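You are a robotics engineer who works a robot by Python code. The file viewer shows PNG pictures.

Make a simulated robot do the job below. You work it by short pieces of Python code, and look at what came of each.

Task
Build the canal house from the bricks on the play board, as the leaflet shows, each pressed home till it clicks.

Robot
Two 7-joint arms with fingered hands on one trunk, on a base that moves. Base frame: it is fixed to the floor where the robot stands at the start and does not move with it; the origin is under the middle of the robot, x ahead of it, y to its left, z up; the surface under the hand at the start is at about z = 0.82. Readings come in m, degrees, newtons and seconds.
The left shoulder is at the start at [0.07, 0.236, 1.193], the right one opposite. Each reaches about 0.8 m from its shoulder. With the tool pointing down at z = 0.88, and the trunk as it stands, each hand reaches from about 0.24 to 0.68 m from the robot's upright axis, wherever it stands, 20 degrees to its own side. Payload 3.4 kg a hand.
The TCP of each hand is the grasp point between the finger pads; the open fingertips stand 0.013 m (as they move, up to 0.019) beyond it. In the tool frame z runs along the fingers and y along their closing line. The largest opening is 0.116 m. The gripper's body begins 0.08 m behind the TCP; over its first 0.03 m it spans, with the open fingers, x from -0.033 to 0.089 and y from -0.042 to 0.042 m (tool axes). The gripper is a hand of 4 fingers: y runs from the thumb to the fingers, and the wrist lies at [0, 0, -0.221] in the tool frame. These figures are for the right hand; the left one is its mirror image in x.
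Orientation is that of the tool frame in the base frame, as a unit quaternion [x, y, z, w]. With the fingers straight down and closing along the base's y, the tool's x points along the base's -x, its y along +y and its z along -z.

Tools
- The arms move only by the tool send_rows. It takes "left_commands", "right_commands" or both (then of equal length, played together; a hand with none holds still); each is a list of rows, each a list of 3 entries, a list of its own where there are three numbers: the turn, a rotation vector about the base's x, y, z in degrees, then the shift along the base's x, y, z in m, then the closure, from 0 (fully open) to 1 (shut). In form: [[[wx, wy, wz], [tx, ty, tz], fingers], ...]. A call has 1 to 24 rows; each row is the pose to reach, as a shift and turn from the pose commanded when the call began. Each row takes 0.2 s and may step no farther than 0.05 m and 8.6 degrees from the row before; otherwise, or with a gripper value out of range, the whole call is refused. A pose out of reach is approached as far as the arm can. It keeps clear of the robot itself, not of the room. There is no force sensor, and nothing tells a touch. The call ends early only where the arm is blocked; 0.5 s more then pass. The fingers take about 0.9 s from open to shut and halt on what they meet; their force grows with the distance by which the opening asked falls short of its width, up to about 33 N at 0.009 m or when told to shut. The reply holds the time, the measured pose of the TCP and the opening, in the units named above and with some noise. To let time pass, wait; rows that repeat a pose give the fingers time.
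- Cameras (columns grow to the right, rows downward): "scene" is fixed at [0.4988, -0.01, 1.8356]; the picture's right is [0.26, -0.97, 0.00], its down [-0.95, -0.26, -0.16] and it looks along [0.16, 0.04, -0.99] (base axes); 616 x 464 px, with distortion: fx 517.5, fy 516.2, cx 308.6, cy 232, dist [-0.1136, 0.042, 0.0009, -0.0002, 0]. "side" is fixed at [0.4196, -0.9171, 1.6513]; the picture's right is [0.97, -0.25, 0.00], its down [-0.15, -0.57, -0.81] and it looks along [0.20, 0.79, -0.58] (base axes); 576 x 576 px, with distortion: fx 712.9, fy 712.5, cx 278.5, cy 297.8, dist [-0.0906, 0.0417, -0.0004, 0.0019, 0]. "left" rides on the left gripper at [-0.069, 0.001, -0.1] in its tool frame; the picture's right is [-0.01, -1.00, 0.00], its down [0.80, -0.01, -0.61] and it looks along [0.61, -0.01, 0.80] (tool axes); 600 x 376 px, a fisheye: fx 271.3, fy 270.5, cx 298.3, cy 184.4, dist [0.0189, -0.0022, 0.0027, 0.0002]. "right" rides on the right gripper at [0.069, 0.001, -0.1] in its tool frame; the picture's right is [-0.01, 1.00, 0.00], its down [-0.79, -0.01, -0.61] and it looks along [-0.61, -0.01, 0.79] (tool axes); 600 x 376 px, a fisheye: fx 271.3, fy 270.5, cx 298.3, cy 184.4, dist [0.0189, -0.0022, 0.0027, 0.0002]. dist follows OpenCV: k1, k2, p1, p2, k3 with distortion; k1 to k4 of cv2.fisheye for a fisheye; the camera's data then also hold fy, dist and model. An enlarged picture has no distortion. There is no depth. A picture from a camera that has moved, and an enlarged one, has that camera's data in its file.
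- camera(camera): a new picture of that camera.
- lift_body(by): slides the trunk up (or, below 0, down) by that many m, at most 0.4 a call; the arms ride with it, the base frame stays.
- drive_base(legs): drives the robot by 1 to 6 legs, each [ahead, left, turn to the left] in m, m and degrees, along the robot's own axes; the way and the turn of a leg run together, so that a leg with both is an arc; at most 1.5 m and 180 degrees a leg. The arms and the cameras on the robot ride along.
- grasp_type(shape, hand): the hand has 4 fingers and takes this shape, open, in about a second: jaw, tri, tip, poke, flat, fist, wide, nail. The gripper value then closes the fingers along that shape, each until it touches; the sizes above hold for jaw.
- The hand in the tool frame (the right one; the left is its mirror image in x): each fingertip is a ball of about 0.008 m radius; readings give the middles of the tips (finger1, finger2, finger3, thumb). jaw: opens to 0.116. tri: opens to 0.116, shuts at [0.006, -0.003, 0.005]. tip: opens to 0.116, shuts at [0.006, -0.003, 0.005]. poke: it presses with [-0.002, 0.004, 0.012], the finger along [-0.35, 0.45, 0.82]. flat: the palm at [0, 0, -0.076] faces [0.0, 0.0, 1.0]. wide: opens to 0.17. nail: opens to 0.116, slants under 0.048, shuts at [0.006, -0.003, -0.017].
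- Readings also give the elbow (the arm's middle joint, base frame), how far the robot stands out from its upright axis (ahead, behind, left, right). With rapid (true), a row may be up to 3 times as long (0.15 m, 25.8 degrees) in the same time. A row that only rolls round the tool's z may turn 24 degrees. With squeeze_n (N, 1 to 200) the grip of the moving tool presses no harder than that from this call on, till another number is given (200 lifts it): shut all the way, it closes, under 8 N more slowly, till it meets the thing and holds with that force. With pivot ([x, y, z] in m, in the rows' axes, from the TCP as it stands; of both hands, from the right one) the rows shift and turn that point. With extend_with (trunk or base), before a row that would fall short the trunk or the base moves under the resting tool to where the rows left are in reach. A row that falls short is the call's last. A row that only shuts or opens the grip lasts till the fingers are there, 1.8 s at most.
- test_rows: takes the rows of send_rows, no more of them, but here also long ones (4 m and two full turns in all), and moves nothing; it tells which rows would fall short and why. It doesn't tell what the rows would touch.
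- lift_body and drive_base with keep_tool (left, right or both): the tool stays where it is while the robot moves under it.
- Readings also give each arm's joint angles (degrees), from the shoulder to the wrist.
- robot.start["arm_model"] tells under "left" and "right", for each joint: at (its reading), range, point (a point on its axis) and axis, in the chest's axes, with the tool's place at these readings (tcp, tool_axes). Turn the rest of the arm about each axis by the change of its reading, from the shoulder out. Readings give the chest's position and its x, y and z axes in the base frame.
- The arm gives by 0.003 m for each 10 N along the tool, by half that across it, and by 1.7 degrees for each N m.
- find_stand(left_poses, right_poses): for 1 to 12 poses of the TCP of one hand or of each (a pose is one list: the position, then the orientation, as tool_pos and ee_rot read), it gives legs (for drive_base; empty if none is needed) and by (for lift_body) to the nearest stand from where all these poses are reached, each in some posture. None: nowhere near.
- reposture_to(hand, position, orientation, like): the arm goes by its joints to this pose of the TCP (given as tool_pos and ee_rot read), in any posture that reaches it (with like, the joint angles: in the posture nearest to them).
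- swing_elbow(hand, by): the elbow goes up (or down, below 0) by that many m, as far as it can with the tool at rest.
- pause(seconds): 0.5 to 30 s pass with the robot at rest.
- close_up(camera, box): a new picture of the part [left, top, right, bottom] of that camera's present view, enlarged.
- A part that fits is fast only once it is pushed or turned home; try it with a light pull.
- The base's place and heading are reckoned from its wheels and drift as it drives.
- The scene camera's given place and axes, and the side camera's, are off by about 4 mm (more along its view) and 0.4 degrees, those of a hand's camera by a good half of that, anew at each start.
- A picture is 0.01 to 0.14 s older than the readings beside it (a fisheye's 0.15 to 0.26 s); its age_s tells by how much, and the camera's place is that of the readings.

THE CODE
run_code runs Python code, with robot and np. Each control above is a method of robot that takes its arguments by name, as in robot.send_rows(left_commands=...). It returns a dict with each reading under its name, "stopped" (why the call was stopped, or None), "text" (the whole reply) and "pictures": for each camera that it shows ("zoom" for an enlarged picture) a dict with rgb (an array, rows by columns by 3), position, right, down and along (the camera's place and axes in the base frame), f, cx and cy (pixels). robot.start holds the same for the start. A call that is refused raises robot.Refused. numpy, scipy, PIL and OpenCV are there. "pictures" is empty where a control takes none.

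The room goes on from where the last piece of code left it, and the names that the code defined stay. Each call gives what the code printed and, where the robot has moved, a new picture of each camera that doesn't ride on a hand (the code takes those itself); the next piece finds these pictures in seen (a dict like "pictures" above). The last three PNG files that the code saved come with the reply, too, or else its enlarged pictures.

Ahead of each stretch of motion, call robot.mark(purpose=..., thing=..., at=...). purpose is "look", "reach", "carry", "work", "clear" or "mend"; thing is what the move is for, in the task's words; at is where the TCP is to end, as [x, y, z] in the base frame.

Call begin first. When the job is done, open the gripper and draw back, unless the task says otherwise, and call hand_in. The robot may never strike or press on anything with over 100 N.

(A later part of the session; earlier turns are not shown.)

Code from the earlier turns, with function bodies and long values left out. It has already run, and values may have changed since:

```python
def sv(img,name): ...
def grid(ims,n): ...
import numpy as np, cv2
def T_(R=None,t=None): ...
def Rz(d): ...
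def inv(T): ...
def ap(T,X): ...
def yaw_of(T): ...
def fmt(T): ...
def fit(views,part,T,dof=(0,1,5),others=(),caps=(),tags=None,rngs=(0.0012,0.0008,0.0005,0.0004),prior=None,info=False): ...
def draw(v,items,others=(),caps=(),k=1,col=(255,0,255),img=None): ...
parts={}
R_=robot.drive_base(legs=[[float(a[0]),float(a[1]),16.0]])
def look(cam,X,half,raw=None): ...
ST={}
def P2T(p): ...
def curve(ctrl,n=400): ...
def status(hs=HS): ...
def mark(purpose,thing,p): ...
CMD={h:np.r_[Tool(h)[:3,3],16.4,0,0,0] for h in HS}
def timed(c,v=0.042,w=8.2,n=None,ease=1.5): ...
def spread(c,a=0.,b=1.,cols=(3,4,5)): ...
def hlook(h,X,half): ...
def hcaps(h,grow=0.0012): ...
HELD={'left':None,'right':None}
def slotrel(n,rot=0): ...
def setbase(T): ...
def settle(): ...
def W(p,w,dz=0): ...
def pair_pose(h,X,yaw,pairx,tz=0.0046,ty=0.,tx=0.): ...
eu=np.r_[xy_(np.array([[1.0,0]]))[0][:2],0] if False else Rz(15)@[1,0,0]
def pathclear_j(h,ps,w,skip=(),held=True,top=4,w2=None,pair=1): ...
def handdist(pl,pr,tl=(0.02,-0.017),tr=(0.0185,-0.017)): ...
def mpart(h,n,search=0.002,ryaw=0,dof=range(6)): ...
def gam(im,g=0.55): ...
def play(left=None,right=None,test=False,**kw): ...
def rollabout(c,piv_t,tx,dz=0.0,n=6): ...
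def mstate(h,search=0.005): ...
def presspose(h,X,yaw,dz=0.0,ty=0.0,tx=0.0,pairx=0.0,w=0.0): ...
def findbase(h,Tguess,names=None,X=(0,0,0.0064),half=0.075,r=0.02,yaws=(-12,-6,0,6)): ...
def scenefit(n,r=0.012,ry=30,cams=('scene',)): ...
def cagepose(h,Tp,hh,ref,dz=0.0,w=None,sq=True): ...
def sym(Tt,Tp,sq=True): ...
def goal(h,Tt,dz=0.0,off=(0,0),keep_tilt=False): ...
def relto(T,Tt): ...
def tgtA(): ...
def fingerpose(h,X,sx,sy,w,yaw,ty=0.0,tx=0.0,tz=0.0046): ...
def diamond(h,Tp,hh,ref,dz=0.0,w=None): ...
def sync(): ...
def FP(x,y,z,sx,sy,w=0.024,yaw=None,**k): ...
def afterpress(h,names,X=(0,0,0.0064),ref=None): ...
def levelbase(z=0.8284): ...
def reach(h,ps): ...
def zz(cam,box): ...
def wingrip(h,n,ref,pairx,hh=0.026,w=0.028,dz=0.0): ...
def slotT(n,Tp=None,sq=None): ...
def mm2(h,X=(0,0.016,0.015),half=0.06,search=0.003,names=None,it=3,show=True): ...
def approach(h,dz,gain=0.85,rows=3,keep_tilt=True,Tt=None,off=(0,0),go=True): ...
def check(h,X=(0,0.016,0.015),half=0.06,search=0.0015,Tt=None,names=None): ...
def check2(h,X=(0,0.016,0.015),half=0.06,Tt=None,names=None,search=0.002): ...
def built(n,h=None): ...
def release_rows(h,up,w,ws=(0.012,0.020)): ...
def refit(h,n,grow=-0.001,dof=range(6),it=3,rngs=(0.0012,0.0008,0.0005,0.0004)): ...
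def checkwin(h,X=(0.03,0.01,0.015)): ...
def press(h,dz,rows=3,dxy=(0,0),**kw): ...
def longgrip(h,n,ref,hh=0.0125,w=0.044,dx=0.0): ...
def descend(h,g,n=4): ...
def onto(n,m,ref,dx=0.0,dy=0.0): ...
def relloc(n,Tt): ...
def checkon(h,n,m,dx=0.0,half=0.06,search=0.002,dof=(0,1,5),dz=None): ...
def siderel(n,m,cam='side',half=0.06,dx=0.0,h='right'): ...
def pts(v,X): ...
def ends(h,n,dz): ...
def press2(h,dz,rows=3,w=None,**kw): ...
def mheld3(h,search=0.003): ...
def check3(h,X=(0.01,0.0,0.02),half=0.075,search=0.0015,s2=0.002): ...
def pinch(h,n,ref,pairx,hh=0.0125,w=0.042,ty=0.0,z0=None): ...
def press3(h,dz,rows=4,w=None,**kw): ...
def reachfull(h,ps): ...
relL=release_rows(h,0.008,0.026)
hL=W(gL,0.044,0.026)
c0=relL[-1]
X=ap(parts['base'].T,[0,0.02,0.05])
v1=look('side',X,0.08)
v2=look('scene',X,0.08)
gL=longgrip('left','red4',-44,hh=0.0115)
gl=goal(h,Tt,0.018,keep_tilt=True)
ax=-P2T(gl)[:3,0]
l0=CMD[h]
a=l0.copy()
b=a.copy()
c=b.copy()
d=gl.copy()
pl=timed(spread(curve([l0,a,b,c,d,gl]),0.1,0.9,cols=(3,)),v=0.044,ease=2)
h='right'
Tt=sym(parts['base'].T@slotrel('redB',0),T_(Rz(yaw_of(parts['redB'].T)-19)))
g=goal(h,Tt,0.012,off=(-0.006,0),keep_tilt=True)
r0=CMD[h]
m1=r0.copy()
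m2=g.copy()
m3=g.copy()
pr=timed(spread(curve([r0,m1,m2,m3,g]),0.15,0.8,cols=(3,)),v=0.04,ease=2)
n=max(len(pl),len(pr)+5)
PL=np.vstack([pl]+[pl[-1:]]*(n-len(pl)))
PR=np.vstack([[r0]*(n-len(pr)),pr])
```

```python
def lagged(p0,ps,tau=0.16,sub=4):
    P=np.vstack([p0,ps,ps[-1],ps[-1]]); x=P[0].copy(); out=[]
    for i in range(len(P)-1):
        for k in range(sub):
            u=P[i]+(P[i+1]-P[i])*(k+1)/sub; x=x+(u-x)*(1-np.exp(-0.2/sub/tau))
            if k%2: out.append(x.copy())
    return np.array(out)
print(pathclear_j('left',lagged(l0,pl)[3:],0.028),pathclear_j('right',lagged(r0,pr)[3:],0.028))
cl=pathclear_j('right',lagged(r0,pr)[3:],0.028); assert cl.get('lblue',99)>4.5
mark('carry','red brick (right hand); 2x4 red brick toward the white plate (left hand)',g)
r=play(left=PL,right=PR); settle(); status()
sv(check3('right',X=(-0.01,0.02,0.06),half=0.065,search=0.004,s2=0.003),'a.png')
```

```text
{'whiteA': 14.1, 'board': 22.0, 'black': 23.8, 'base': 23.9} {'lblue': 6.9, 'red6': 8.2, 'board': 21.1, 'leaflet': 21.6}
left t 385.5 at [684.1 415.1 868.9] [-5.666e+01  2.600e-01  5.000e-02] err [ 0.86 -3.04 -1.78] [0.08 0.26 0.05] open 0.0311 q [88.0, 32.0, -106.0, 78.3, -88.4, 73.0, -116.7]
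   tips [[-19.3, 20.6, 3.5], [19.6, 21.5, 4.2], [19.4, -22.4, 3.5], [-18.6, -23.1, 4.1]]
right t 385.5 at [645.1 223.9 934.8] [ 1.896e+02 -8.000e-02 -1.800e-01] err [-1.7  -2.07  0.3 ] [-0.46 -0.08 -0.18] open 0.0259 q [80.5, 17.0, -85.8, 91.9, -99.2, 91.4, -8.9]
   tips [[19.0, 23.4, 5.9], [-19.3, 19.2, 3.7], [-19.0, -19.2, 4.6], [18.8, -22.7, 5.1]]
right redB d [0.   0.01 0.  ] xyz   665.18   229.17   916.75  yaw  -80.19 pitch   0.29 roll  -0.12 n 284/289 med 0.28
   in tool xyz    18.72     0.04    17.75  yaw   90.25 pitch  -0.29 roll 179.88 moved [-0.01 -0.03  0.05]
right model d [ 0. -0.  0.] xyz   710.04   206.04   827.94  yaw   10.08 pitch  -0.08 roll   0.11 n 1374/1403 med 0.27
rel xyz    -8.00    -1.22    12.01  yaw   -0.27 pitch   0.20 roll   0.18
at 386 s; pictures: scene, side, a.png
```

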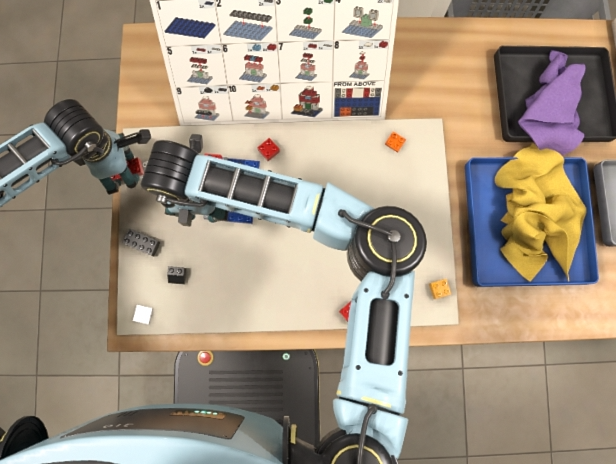

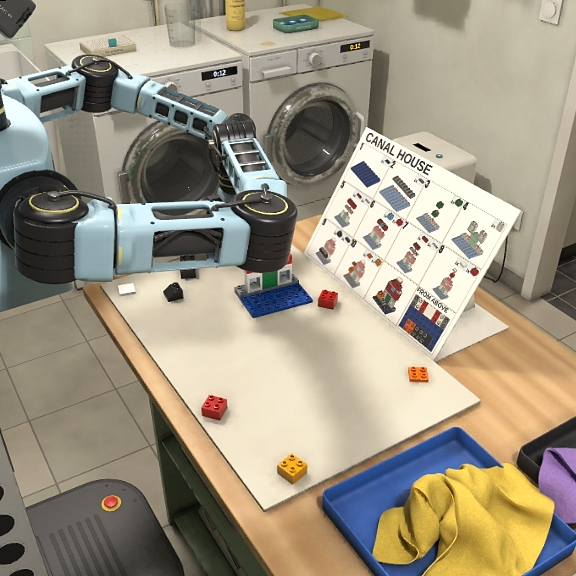

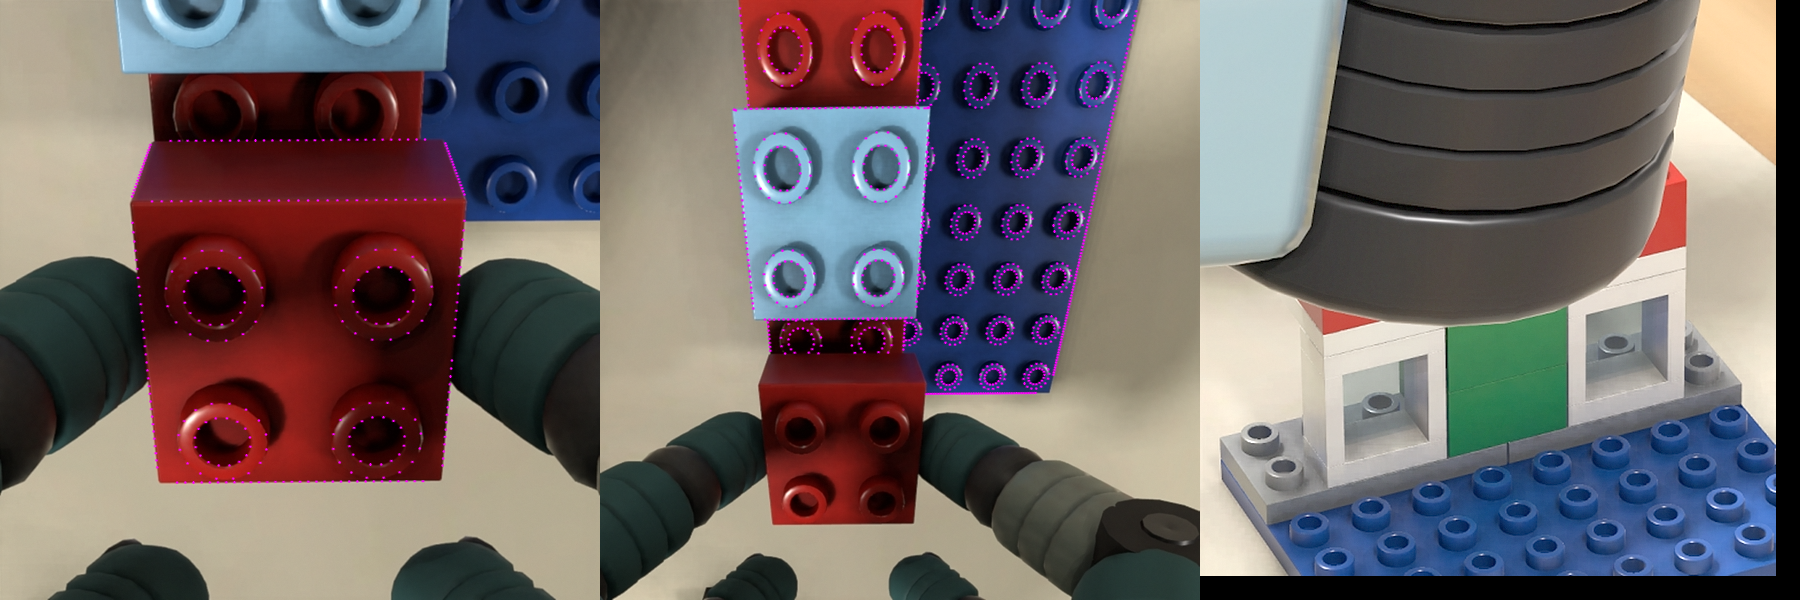

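```python
h='right'; approach(h,0.0062,gain=0.75,rows=3,off=(0,-0.0006))
sv(check3('right',X=(-0.01,0.02,0.06),half=0.065)[:,:1200],'a.png')
```

```text
right t 387.2 at [652.2 227.7 929.4] [ 1.8998e+02  3.0000e-02 -7.0000e-02] err [-0.36  0.26  0.66] [-0.35  0.03 -0.07] open 0.0259 q [80.1, 16.2, -86.3, 89.5, -99.7, 90.7, -10.7]
   tips [[19.0, 23.4, 5.9], [-19.3, 19.2, 3.7], [-19.0, -19.2, 4.6], [18.8, -22.7, 5.1]]
right redB d [-0.01  0.   -0.01] xyz   671.12   230.79   911.07  yaw  -79.93 pitch   0.46 roll   0.01 n 253/264 med 0.30
   in tool xyz    18.83    -0.02    17.63  yaw   90.26 pitch  -0.46 roll -179.99 moved [ 0. -0. -0.]
right model d [ 0. -0. -0.] xyz   708.01   204.78   828.21  yaw    9.97 pitch   0.06 roll   0.21 n 1327/1349 med 0.28
rel xyz     0.08     0.31     5.91  yaw    0.10 pitch  -0.07 roll   0.24
at 387 s; pictures: scene, side, a.png
```

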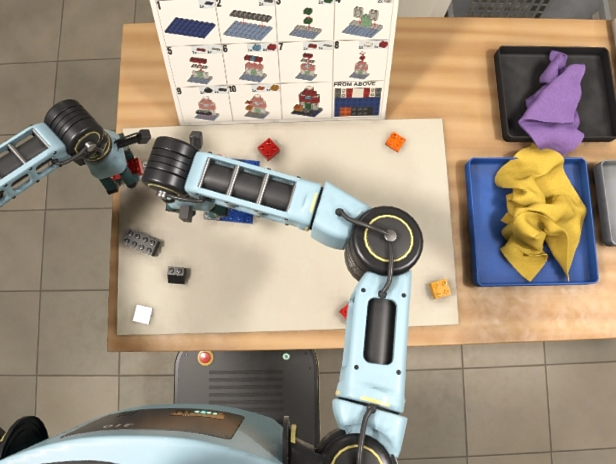

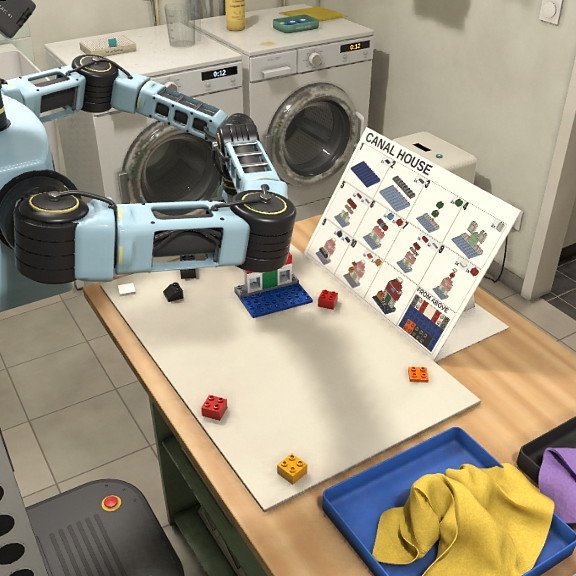

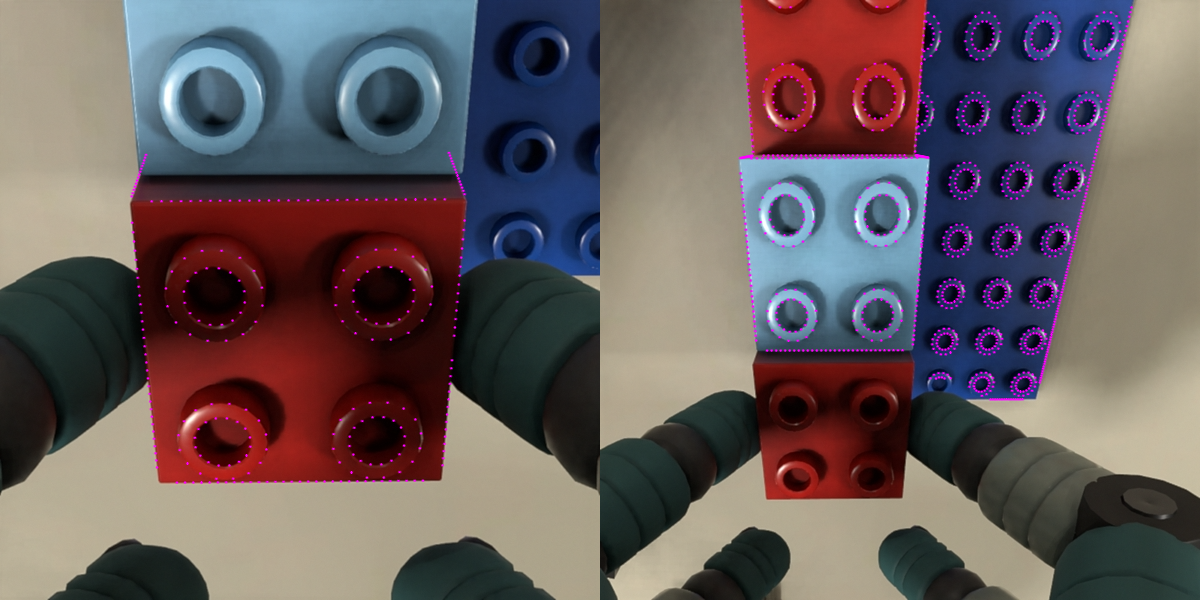

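```python
h='right'
def seat(h,w,sq,d1,d2,thing):
    c=CMD[h].copy(); w0=(1-c[6])*0.116
    mark('work',thing,W(c,w,-d1-d2))
    rows=[W(c,w0,-d1*0.6),W(c,w0,-d1),W(c,w,-d1)]+[W(c,w,-d1-d2*k/4) for k in(1,2,3,4)]
    for p in rows[:2]: p[6]=c[6]
    play(**{h:np.array(rows)},squeeze_n=sq); settle(); status([h])
    T=parts['base'].T.copy(); T[2,3]=0.8284-(R_[h+'_tool_pos'][2]-CMD[h][2]); setbase(T)
seat(h,0.021,22,0.0035,0.0105,'red brick')
sv(check3('right',X=(-0.01,0.02,0.06),half=0.065,search=0.003,s2=0.004),'a.png')
```

```text
right t 390.1 at [653.6 226.2 920. ] [ 1.8989e+02  6.2000e-01 -1.3000e-01] err [ 1.03 -1.15  5.25] [-0.44  0.62 -0.13] open 0.0245 q [79.3, 16.2, -87.1, 89.2, -101.0, 89.5, -10.8]
   tips [[18.7, 20.7, 4.0], [-18.6, 6.2, 0.3], [-18.4, -6.3, 0.0], [19.1, -21.0, 4.1]]
right redB d [0.   0.   0.01] xyz   670.85   230.70   900.55  yaw  -80.16 pitch   0.10 roll  -0.45 n 229/233 med 0.19
   in tool xyz    18.55     0.03    14.15  yaw   90.49 pitch  -0.10 roll 179.55 moved [-0.04  0.04 -0.08]
right model d [-0. -0. -0.] xyz   706.85   204.62   823.09  yaw   10.00 pitch   0.69 roll   0.13 n 1304/1327 med 0.27
rel xyz     0.15     0.11     0.21  yaw   -0.16 pitch  -0.24 roll  -0.03
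at 390 s; pictures: scene, side, a.png
```

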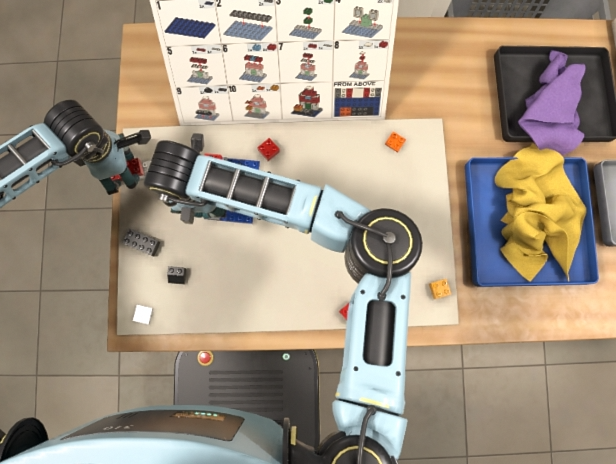

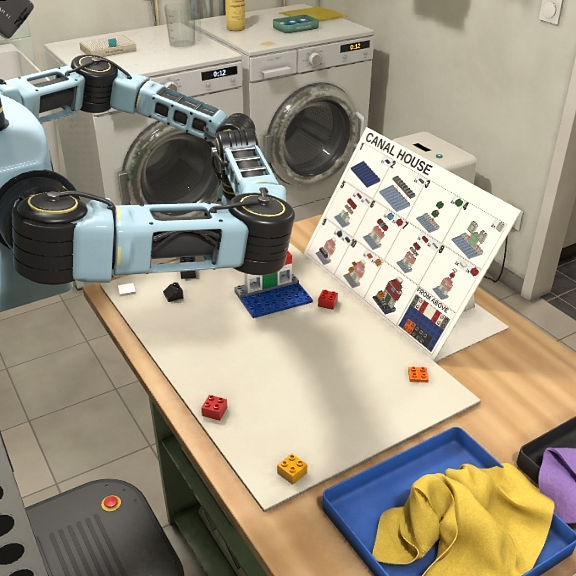

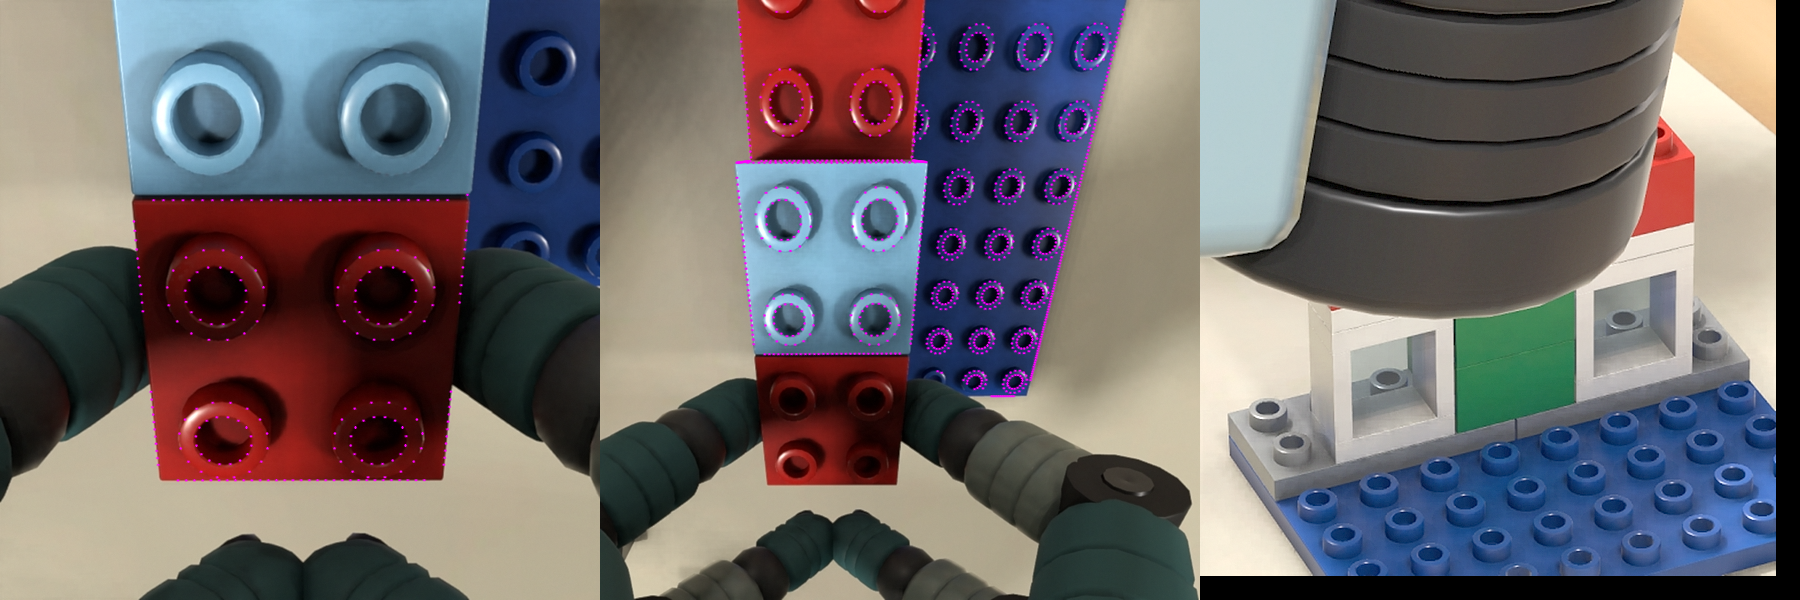

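```python
h='right'; built('redB','right'); levelbase(); T=parts['base'].T.copy(); T[:2,3]=[0.7078,0.2044]; setbase(T)
relR=release_rows(h,0.005,0.044,ws=(0.030,0.040))
gR=pinch('right','redA',146,-0.019,z0=0.8284); hR=W(gR,0.042,0.026)
c0=relR[-1]; m1=W(c0,0.044,0.04); m2=m1.copy(); m2[:2]+=[0.02,-0.05]; m3=hR.copy(); m3[2]=m1[2]-0.025; m3[:2]+=[-0.015,-0.005]
pr=timed(spread(curve([c0,m1,m1*0.7+m2*0.3+[0,0,0.004,0,0,0,0],m2,m3,hR]),0.2,0.9,cols=(3,6)),v=0.04,ease=1.8)
print(len(pr),gR.round(4),pathclear_j(h,lagged(c0,pr),0.044),pathclear_j(h,gR,0.042))
Tt=parts['base'].T@slotrel('redA',0); q=W(pair_pose('right',Tt[:3,3]+[0,0,0.0125],190,-0.019),0.026)
print(q.round(4),reachfull(h,[m1,hR,gR,W(gR,0.026,0.1),W(q,0.026,0.03),W(q,0.026,-0.01)]),round(handdist(CMD['left'],q,(0.022,0.005),(0.03,0.005))))
```

```text
10 [  0.8216   0.1472   0.8455 146.0379   0.       0.       0.6379] {'redB': 6.0, 'red6': 10.3, 'lblue': 12.9, 'redA': 16.3} {'board': 3.0, 'redA': 5.3, 'leaflet': 11.0, 'base': 28.8}
[  0.7525   0.2448   0.9223 190.       0.       0.       0.7759] every row is in reach 35
at 390 s; pictures: scene, side
```

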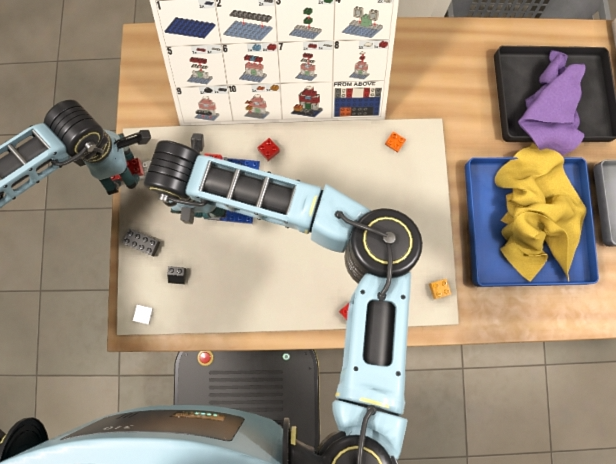

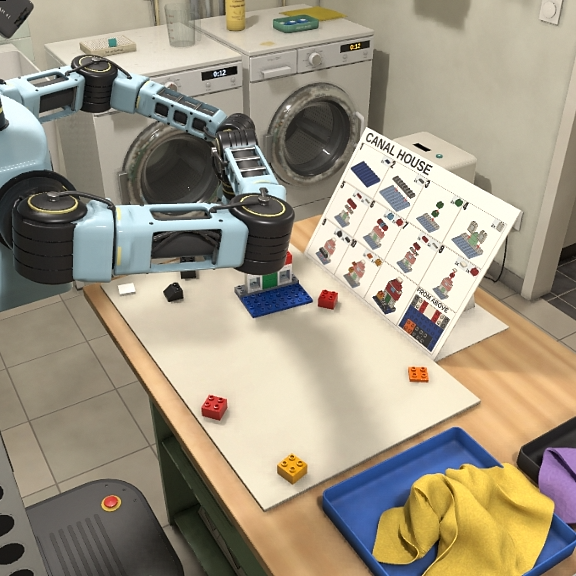

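```python
mark('clear','red brick',relR[-1]); play(right=relR,squeeze_n=8)
mark('reach','red brick',hR); r=play(right=pr); settle(); status([h])
TB=mpart('right','redA',search=0.004,ryaw=1.5,dof=(0,1,2,5))
sv(ST['img','redA'],'a.png')
```

```text
right t 394.6 at [823.2 148.1 870.9] [ 1.4596e+02  2.1000e-01 -9.0000e-02] err [ 1.58  0.9  -0.55] [-0.08  0.21 -0.09] open 0.0428 q [76.6, 15.8, -84.9, 52.1, -101.3, 82.9, -3.2]
   tips [[18.7, 30.4, 4.9], [-19.1, 29.3, 5.2], [-18.4, -28.5, 5.3], [18.5, -30.3, 3.9]]
right redA d [ 0.04 -0.06  0.12] xyz   804.79   157.77   829.05  yaw  -33.65 pitch   0.00 roll   0.00 n 284/285 med 0.50
   in tool xyz   -19.83     0.62    42.45  yaw   -0.31 pitch   0.00 roll 180.00
   tips in part [[38.4, -30.0, 37.6], [0.6, -28.7, 37.3], [1.6, 29.1, 37.2], [38.5, 30.7, 38.6]]
at 395 s; pictures: scene, side, a.png
```

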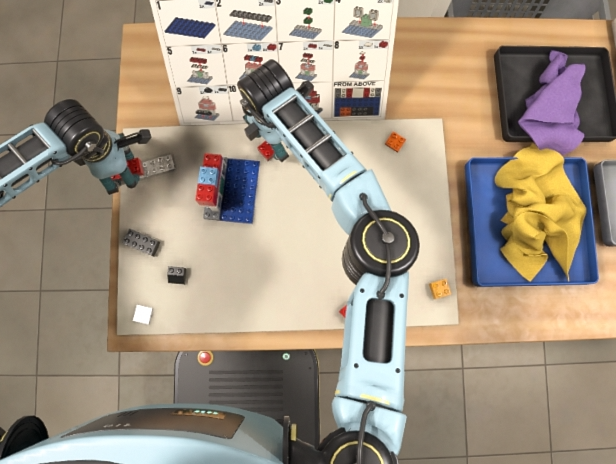

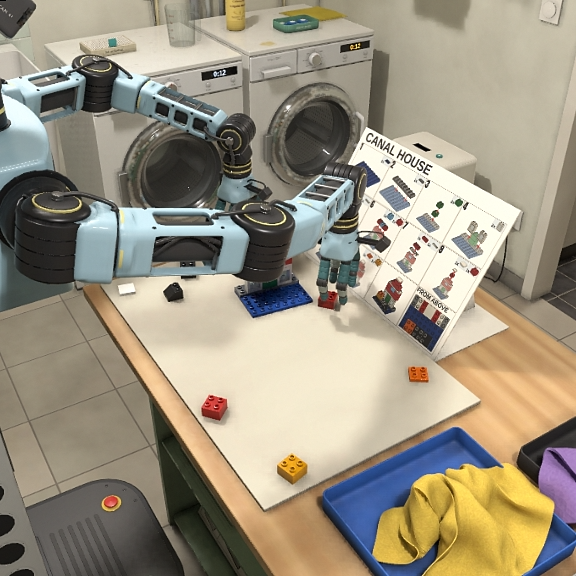

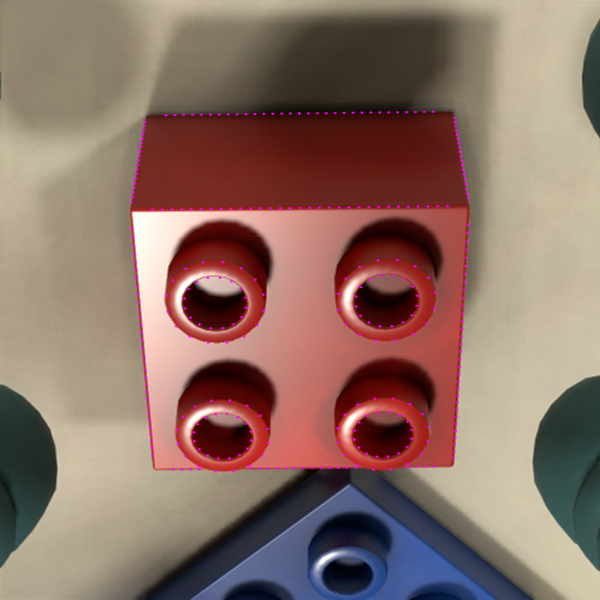

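```python
h='right'; gR=pinch('right','redA',146,-0.019,hh=0.0125); gR[:2]=CMD[h][:2]+0.6*(gR[:2]-CMD[h][:2]); print(gR.round(4),pathclear_j('right',gR,0.042))
pr=np.vstack([descend('right',gR)]+[W(gR,w) for w in(0.036,0.031,0.025,0.025)])
r=play(right=pr,squeeze_n=8); settle(); status([h])
TB=mpart('right','redA',search=0.003,ryaw=3)
sv(ST['img','redA'],'a.png')
```

```text
[  0.821    0.1472   0.8461 146.3493   0.       0.       0.6379] {'board': 3.7, 'redA': 5.1, 'leaflet': 11.8, 'base': 28.9}
right t 398.8 at [821.2 145.6 847.1] [ 1.4595e+02  1.0000e-02 -1.0000e-01] err [ 0.19 -1.6   0.94] [-0.4   0.01 -0.1 ] open 0.027 q [74.4, 14.8, -85.6, 49.7, -102.0, 80.3, -4.2]
   tips [[18.7, 11.4, 1.4], [-19.0, 21.4, 3.8], [-18.9, -21.4, 3.4], [18.0, -16.0, 1.7]]
right redA d [ 0.04 -0.05  0.07] xyz   804.81   158.64   829.17  yaw  -33.40 pitch  -0.76 roll   0.10 n 261/264 med 0.50
   in tool xyz   -19.80    -0.53    16.98  yaw   -0.25 pitch   0.76 roll -179.90
   tips in part [[38.6, -12.1, 15.1], [0.9, -21.9, 13.2], [1.2, 20.9, 13.5], [38.1, 15.3, 14.7]]
at 399 s; pictures: scene, side, a.png
```

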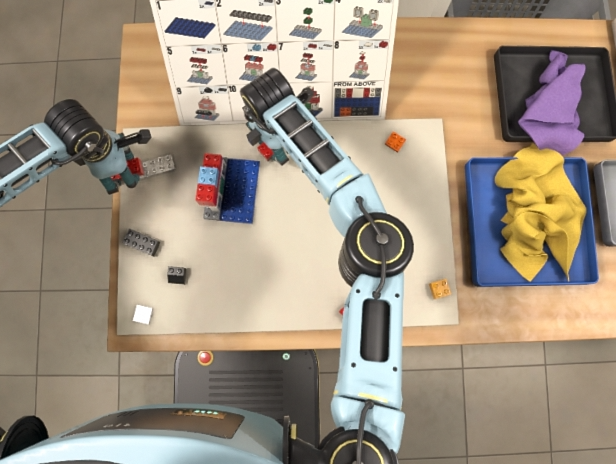

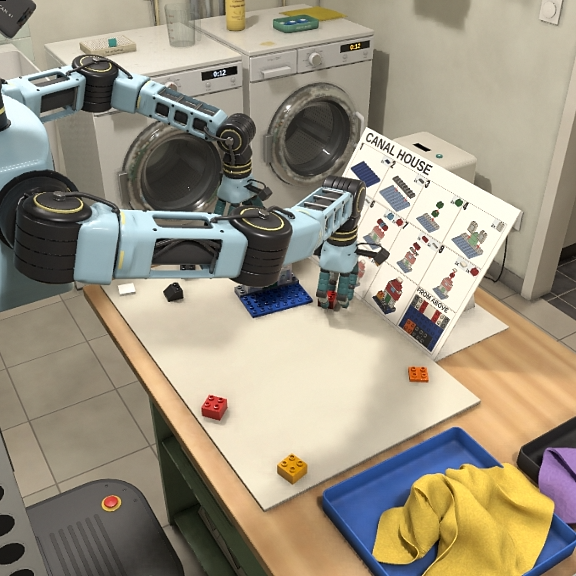

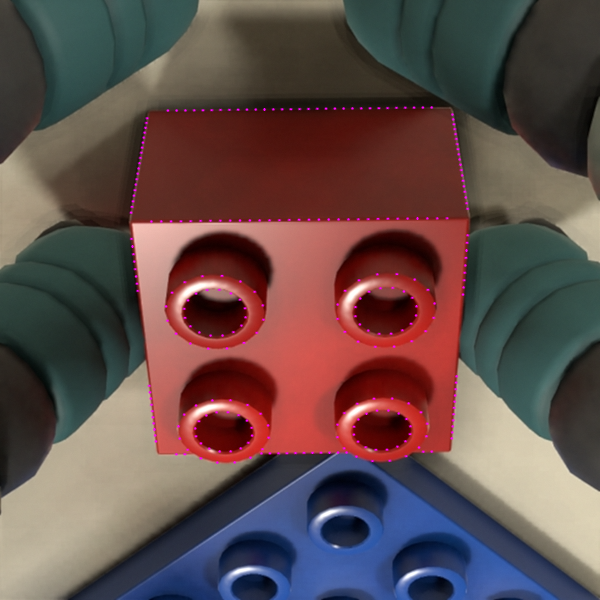

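```python
h='right'; HELD[h]=('redA',inv(P2T(CMD[h]))@parts['redA'].T)
Tt=sym(parts['base'].T@slotrel('redA',0),T_(Rz(yaw_of(parts['redA'].T)+43))); g=goal(h,Tt,0.012,off=(0.006,0),keep_tilt=True); print(g.round(4))
r0=CMD[h]; m1=r0.copy(); m1[2]=0.945; m1[:2]+=[-0.005,0.005]; m2=g.copy(); m2[2]+=0.018; m2[:2]+=[0.008,-0.01]
pr=timed(spread(curve([r0,m1,m2,g]),0.1,0.85,cols=(3,)),v=0.032,ease=2)
cl=pathclear_j(h,lagged(r0,pr)[3:],0.028); print(len(pr),cl,reachfull(h,pr)); assert min(cl.values())>4
mark('carry','red brick',g)
r=play(right=pr); settle(); status([h])
sv(check3('right',X=(0.03,0.02,0.06),half=0.065,search=0.004,s2=0.003),'a.png')
```

```text
[  0.7593   0.2453   0.9342 189.7512   0.       0.       0.7845]
10 {'lblue': 6.8, 'red6': 7.8, 'base': 14.4, 'board': 15.7} every row is in reach
right t 402.0 at [759.  246.2 935.1] [1.8911e+02 4.0000e-02 7.0000e-02] err [-0.23  0.9   0.88] [-0.64  0.04  0.07] open 0.0271 q [83.0, 4.2, -85.2, 54.1, -98.4, 89.3, -33.1]
   tips [[18.4, 12.4, 0.5], [-19.0, 21.4, 3.8], [-18.9, -21.4, 3.4], [18.0, -16.0, 1.7]]
right redA d [0.01 0.   0.01] xyz   739.90   242.49   917.35  yaw    9.84 pitch  -0.83 roll  -0.08 n 254/263 med 0.31
   in tool xyz   -19.57    -0.47    16.83  yaw   -0.08 pitch   0.83 roll 179.92 moved [0. 0. 0.]
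right model d [0. 0. 0.] xyz   707.57   203.63   827.67  yaw   10.23 pitch  -0.00 roll   0.33 n 1068/1121 med 0.21
rel xyz     6.71     1.01    12.69  yaw   -0.39 pitch  -0.83 roll  -0.41
at 402 s; pictures: scene, side, a.png
```

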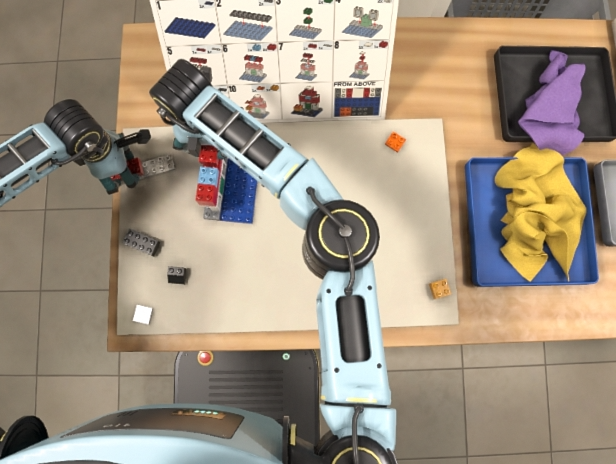

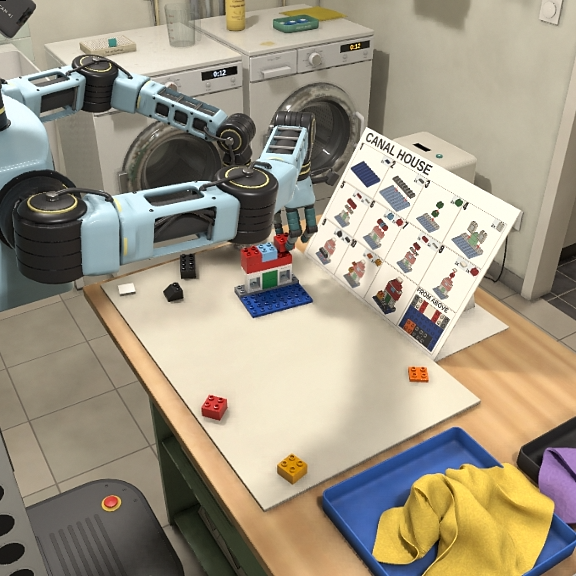

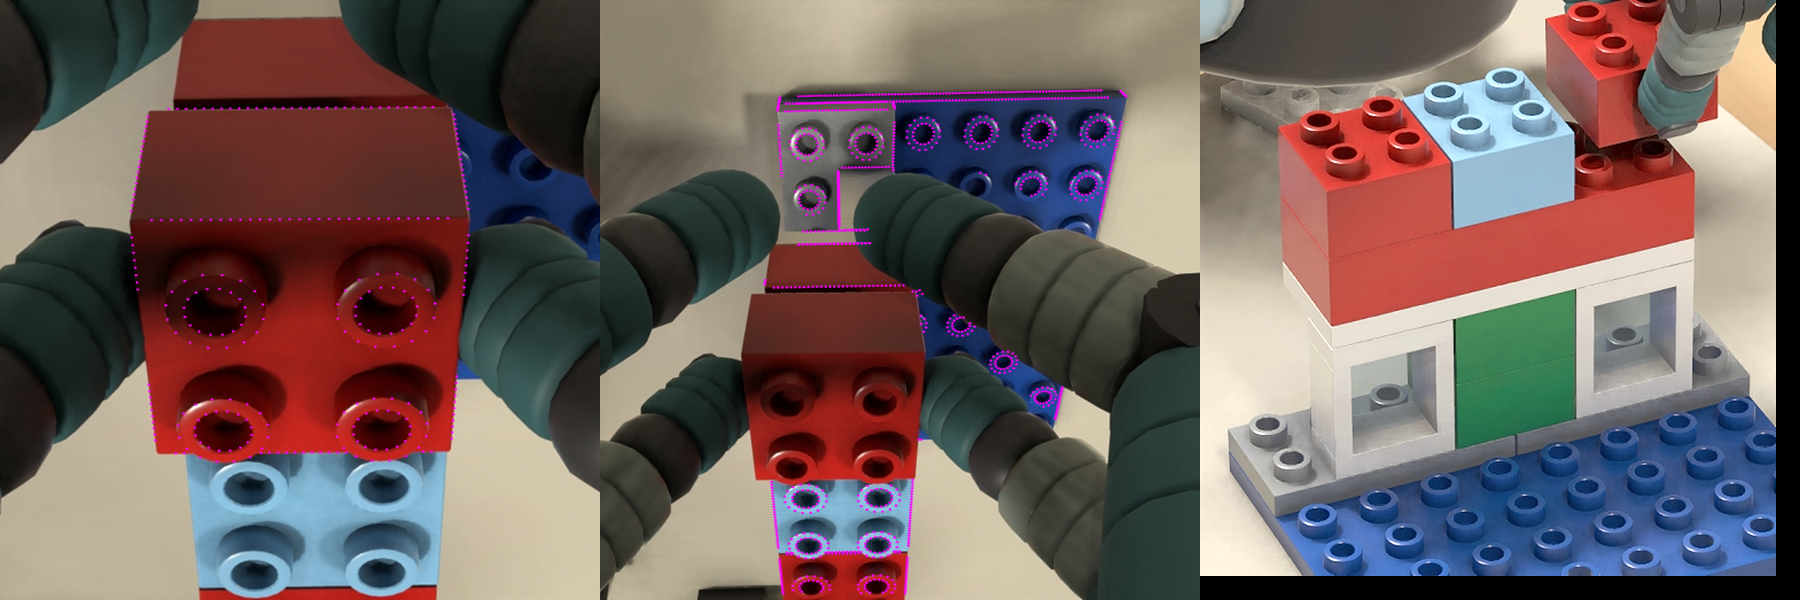

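```python
h='right'; approach(h,0.0062,gain=0.88,rows=3)
sv(check3('right',X=(0.03,0.02,0.06),half=0.065),'a.png')
```

```text
right t 403.7 at [753.2 244.2 928.6] [ 1.8961e+02 -4.0000e-02  1.4000e-01] err [-0.37  0.62  0.96] [-0.55 -0.04  0.14] open 0.0271 q [82.2, 5.5, -85.6, 57.0, -98.7, 88.8, -32.0]
   tips [[19.5, 11.2, 0.5], [-19.0, 21.4, 3.8], [-18.9, -21.4, 3.4], [18.0, -16.0, 1.7]]
right redA d [0.   0.   0.01] xyz   734.26   240.63   910.90  yaw   10.09 pitch  -0.59 roll  -0.06 n 257/264 med 0.31
   in tool xyz   -19.54    -0.48    16.79  yaw    0.07 pitch   0.59 roll 179.94 moved [-0. -0. -0.]
right model d [ 0. -0.  0.] xyz   708.36   204.35   828.34  yaw   10.17 pitch  -0.11 roll   0.36 n 1069/1131 med 0.24
rel xyz     0.06    -0.34     5.49  yaw   -0.08 pitch  -0.48 roll  -0.43
at 404 s; pictures: scene, side, a.png
```

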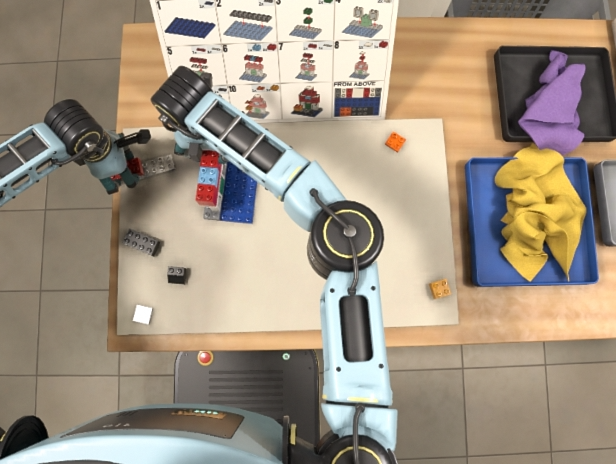

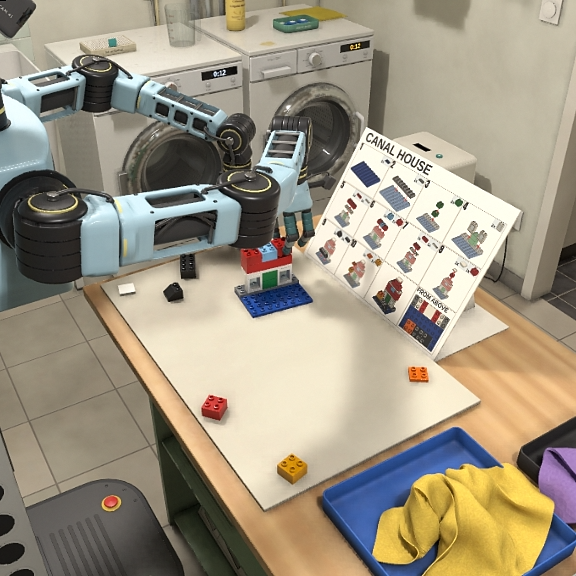

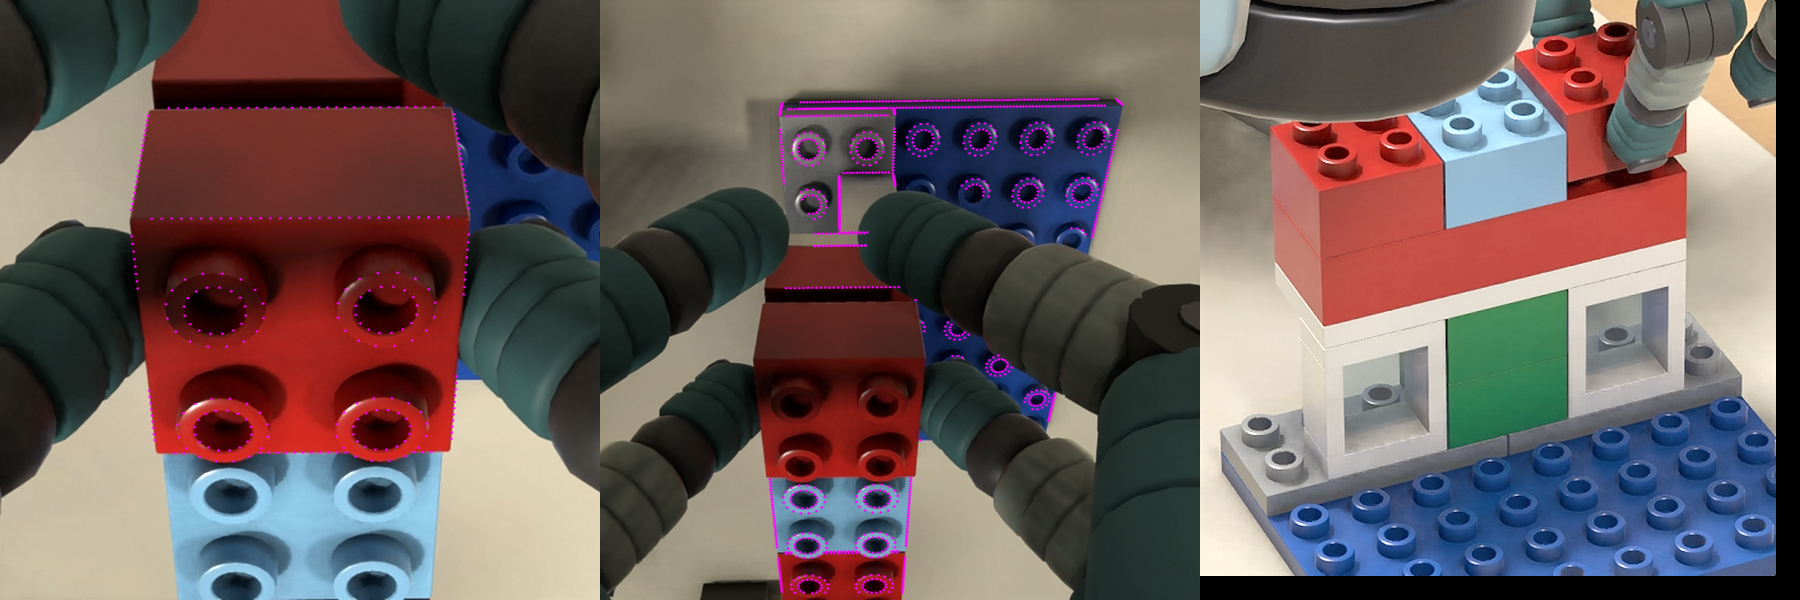

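```python
h='right'; seat(h,0.021,22,0.0032,0.011,'red brick')
sv(check3('right',X=(0.03,0.02,0.06),half=0.065,search=0.003,s2=0.004),'a.png')
```

```text
right t 406.5 at [752.6 243.4 917.1] [ 1.8958e+02 -1.7000e-01 -3.0000e-02] err [-0.95 -0.2   3.62] [-0.58 -0.17 -0.03] open 0.0229 q [81.2, 5.6, -86.1, 56.8, -99.1, 87.7, -32.1]
   tips [[18.7, 18.2, 3.5], [-18.9, 21.8, 4.6], [-19.3, -21.8, 4.7], [19.0, -19.8, 3.5]]
right redA d [-0. -0. -0.] xyz   735.63   240.91   905.05  yaw   10.04 pitch  -0.92 roll  -0.48 n 271/279 med 0.31
   in tool xyz   -18.15    -0.51     8.43  yaw    0.12 pitch   0.92 roll 179.52 moved [ 0.02  0.02 -0.02]
right model d [ 0. -0.  0.] xyz   709.57   204.26   824.78  yaw   10.14 pitch  -0.11 roll   0.24 n 1226/1274 med 0.27
rel xyz     0.26    -0.18     3.28  yaw   -0.10 pitch  -0.81 roll  -0.72
at 406 s; pictures: scene, side, a.png
```

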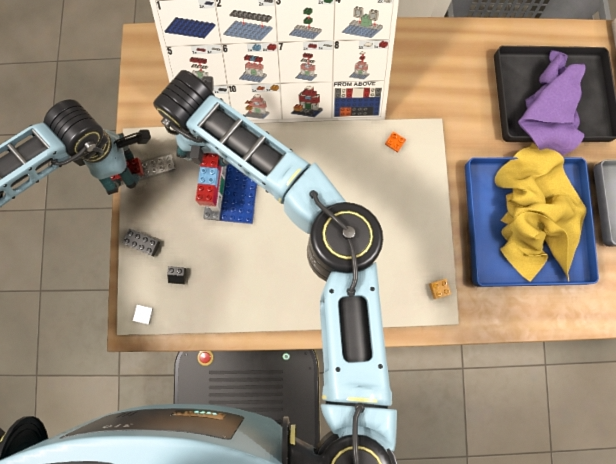

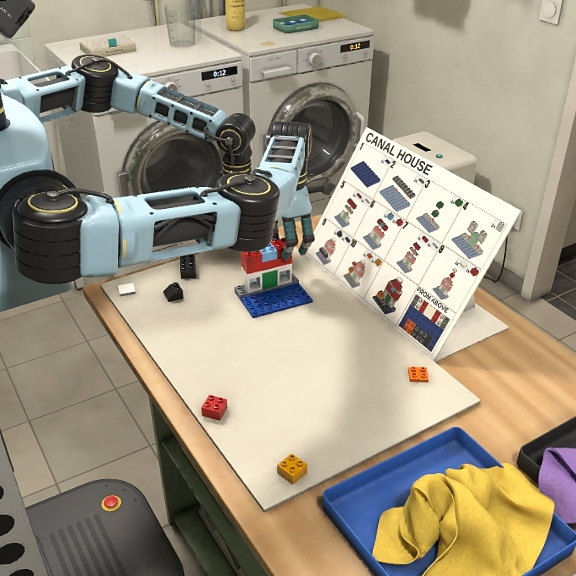

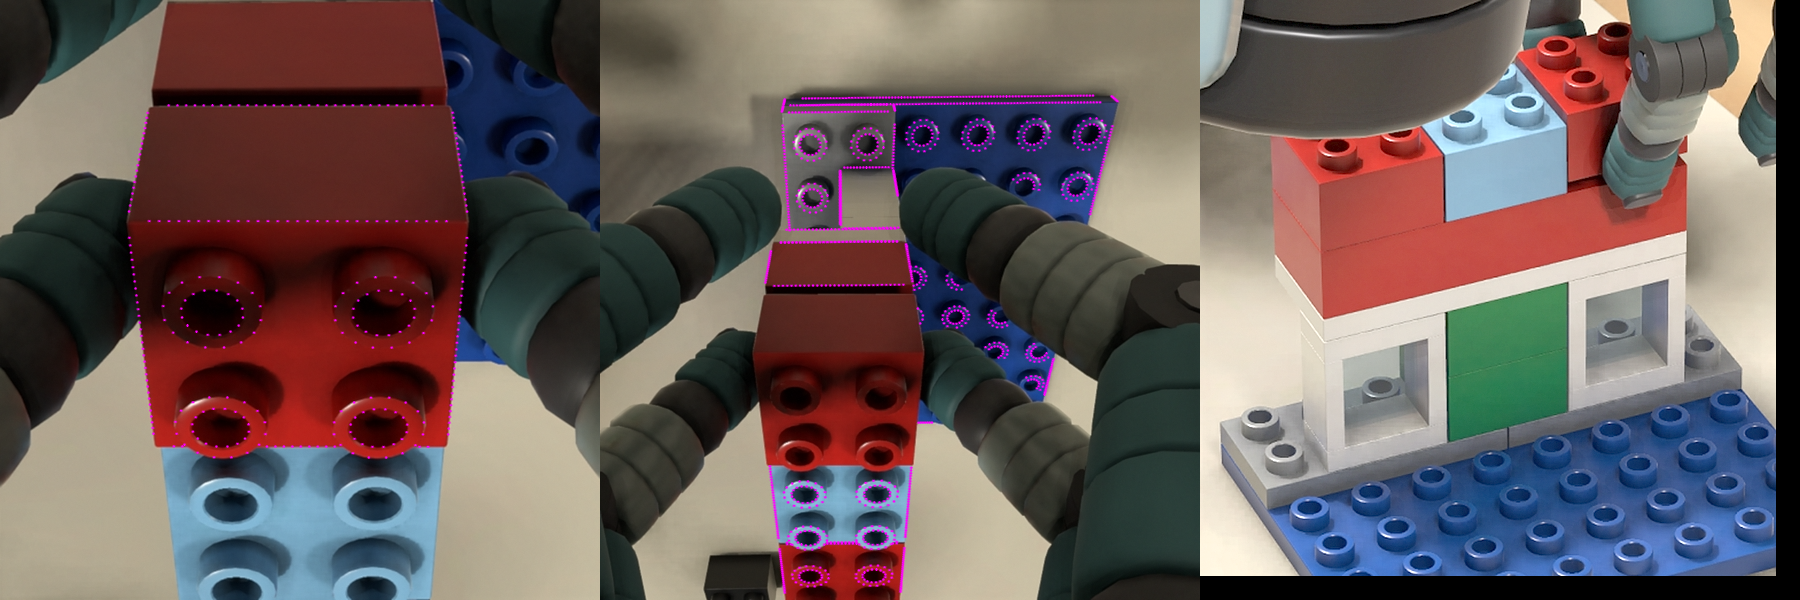

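```python
h='right'; HELD[h]=None; dz=levelbase(); parts['redA'].T=slotT('redA'); parts['redA'].T[2,3]+=0.0033
c=CMD[h].copy(); rel=np.array([W(c,0.030,0.003),W(c,0.040,0.004),W(c,0.044,0.012)])
up=W(c,0.044,0.036); a=FP(32,32,116,-1,-1); a0=a.copy(); a0[2]=max(up[2],a[2])+0.004; b=FP(32,32,97.0,-1,-1)
p1=timed(spread(curve([rel[-1],up,up*0.5+a0*0.5+[0,0,0.003,0,0,0,0],a0,a]),0.35,0.8,cols=(6,)),n=6)
print(p1.round(4),b.round(4)); 
for p in p1: print(pathclear_j(h,p,(1-p[6])*0.116,top=2))
```

```text
[[  0.7536   0.2436   0.9289 190.1555   0.       0.       0.6207]
 [  0.7537   0.2432   0.9382 190.1555   0.       0.       0.6207]
 [  0.754    0.2415   0.948  190.1555   0.       0.       0.6794]
 [  0.7556   0.2343   0.9537 190.1555   0.       0.       0.7636]
 [  0.7575   0.2259   0.9521 190.1555   0.       0.       0.7931]
 [  0.7577   0.2251   0.949  190.1555   0.       0.       0.7931]] [  0.7577   0.2251   0.93   190.1555   0.       0.       0.7931]
{'redA': 5.3, 'lblue': 12.4}
{'redA': 6.1, 'lblue': 14.1}
{'redA': 8.6, 'lblue': 17.7}
{'redA': 9.2, 'lblue': 19.8}
{'redA': 8.3, 'lblue': 19.5}
{'redA': 5.8, 'lblue': 17.7}
at 406 s; pictures: none, as the robot has not moved
```

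```python
mark('work','red brick',b)
play(right=np.vstack([rel,p1,timed(curve([a,b]),n=4,ease=0.7)]),squeeze_n=2); settle(); status([h])
T=parts['base'].T.copy(); T[2,3]=0.8284-(R_[h+'_tool_pos'][2]-CMD[h][2]); setbase(T)
def checkfree(h,n,X=(0.03,0.02,0.06),half=0.065,search=0.003):
    Tk=slotT(n); mm2(h,X=X,half=half,search=search); res=[]
    for dz in(0.0004,0.002,0.0035):
        T=slotT(n); T[2,3]+=dz; parts[n].T=T
        v=hlook(h,ap(T,[0,0,parts[n].h*0.0032+0.002]),max(0.03,0.0105*parts[n].nx)); oth=[parts[m] for m in parts if m!=n]; caps=hcaps(h)
        for i in range(3): T,st,ms=fit([v],parts[n],T,dof=range(6),others=oth,caps=caps,info=True)
        res.append((st['n']/(0.2+st['med']),T,st,draw(v,[(parts[n],T)],oth,caps)))
    sc,T,st,im=max(res,key=lambda x:x[0]); parts[n].T=T; print(n,'rel',fmt(relto(T,slotT(n))),st)
    v=look('side',ap(parts['base'].T,[0,0.03,0.06]),0.075)
    return grid([im,ST['img','model'],gam(v.rgb,0.7)],3)
sv(checkfree(h,'redA'),'a.png')
```

```text
right t 410.3 at [758.4 225.1 937.4] [189.56  -0.24  -0.43] err [0.72 0.03 7.4 ] [-0.59 -0.24 -0.43] open 0.0247 q [82.7, 9.7, -85.0, 61.0, -97.9, 89.4, -32.2]
   tips [[19.4, 19.7, 5.2], [-19.0, 20.0, 5.1], [-19.3, -15.9, 3.1], [18.3, -19.6, 4.0]]
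right model d [-0.    0.01  0.01] xyz   709.25   201.00   822.23  yaw    9.22 pitch  -0.28 roll  -0.40 n 2230/2287 med 0.39
redA rel xyz    -0.27    -0.58     1.93  yaw   -0.11 pitch  -0.03 roll   0.31 {'n': 134, 'nvis': 206, 'med': 0.18082614352672582}
at 410 s; pictures: scene, side, a.png
```

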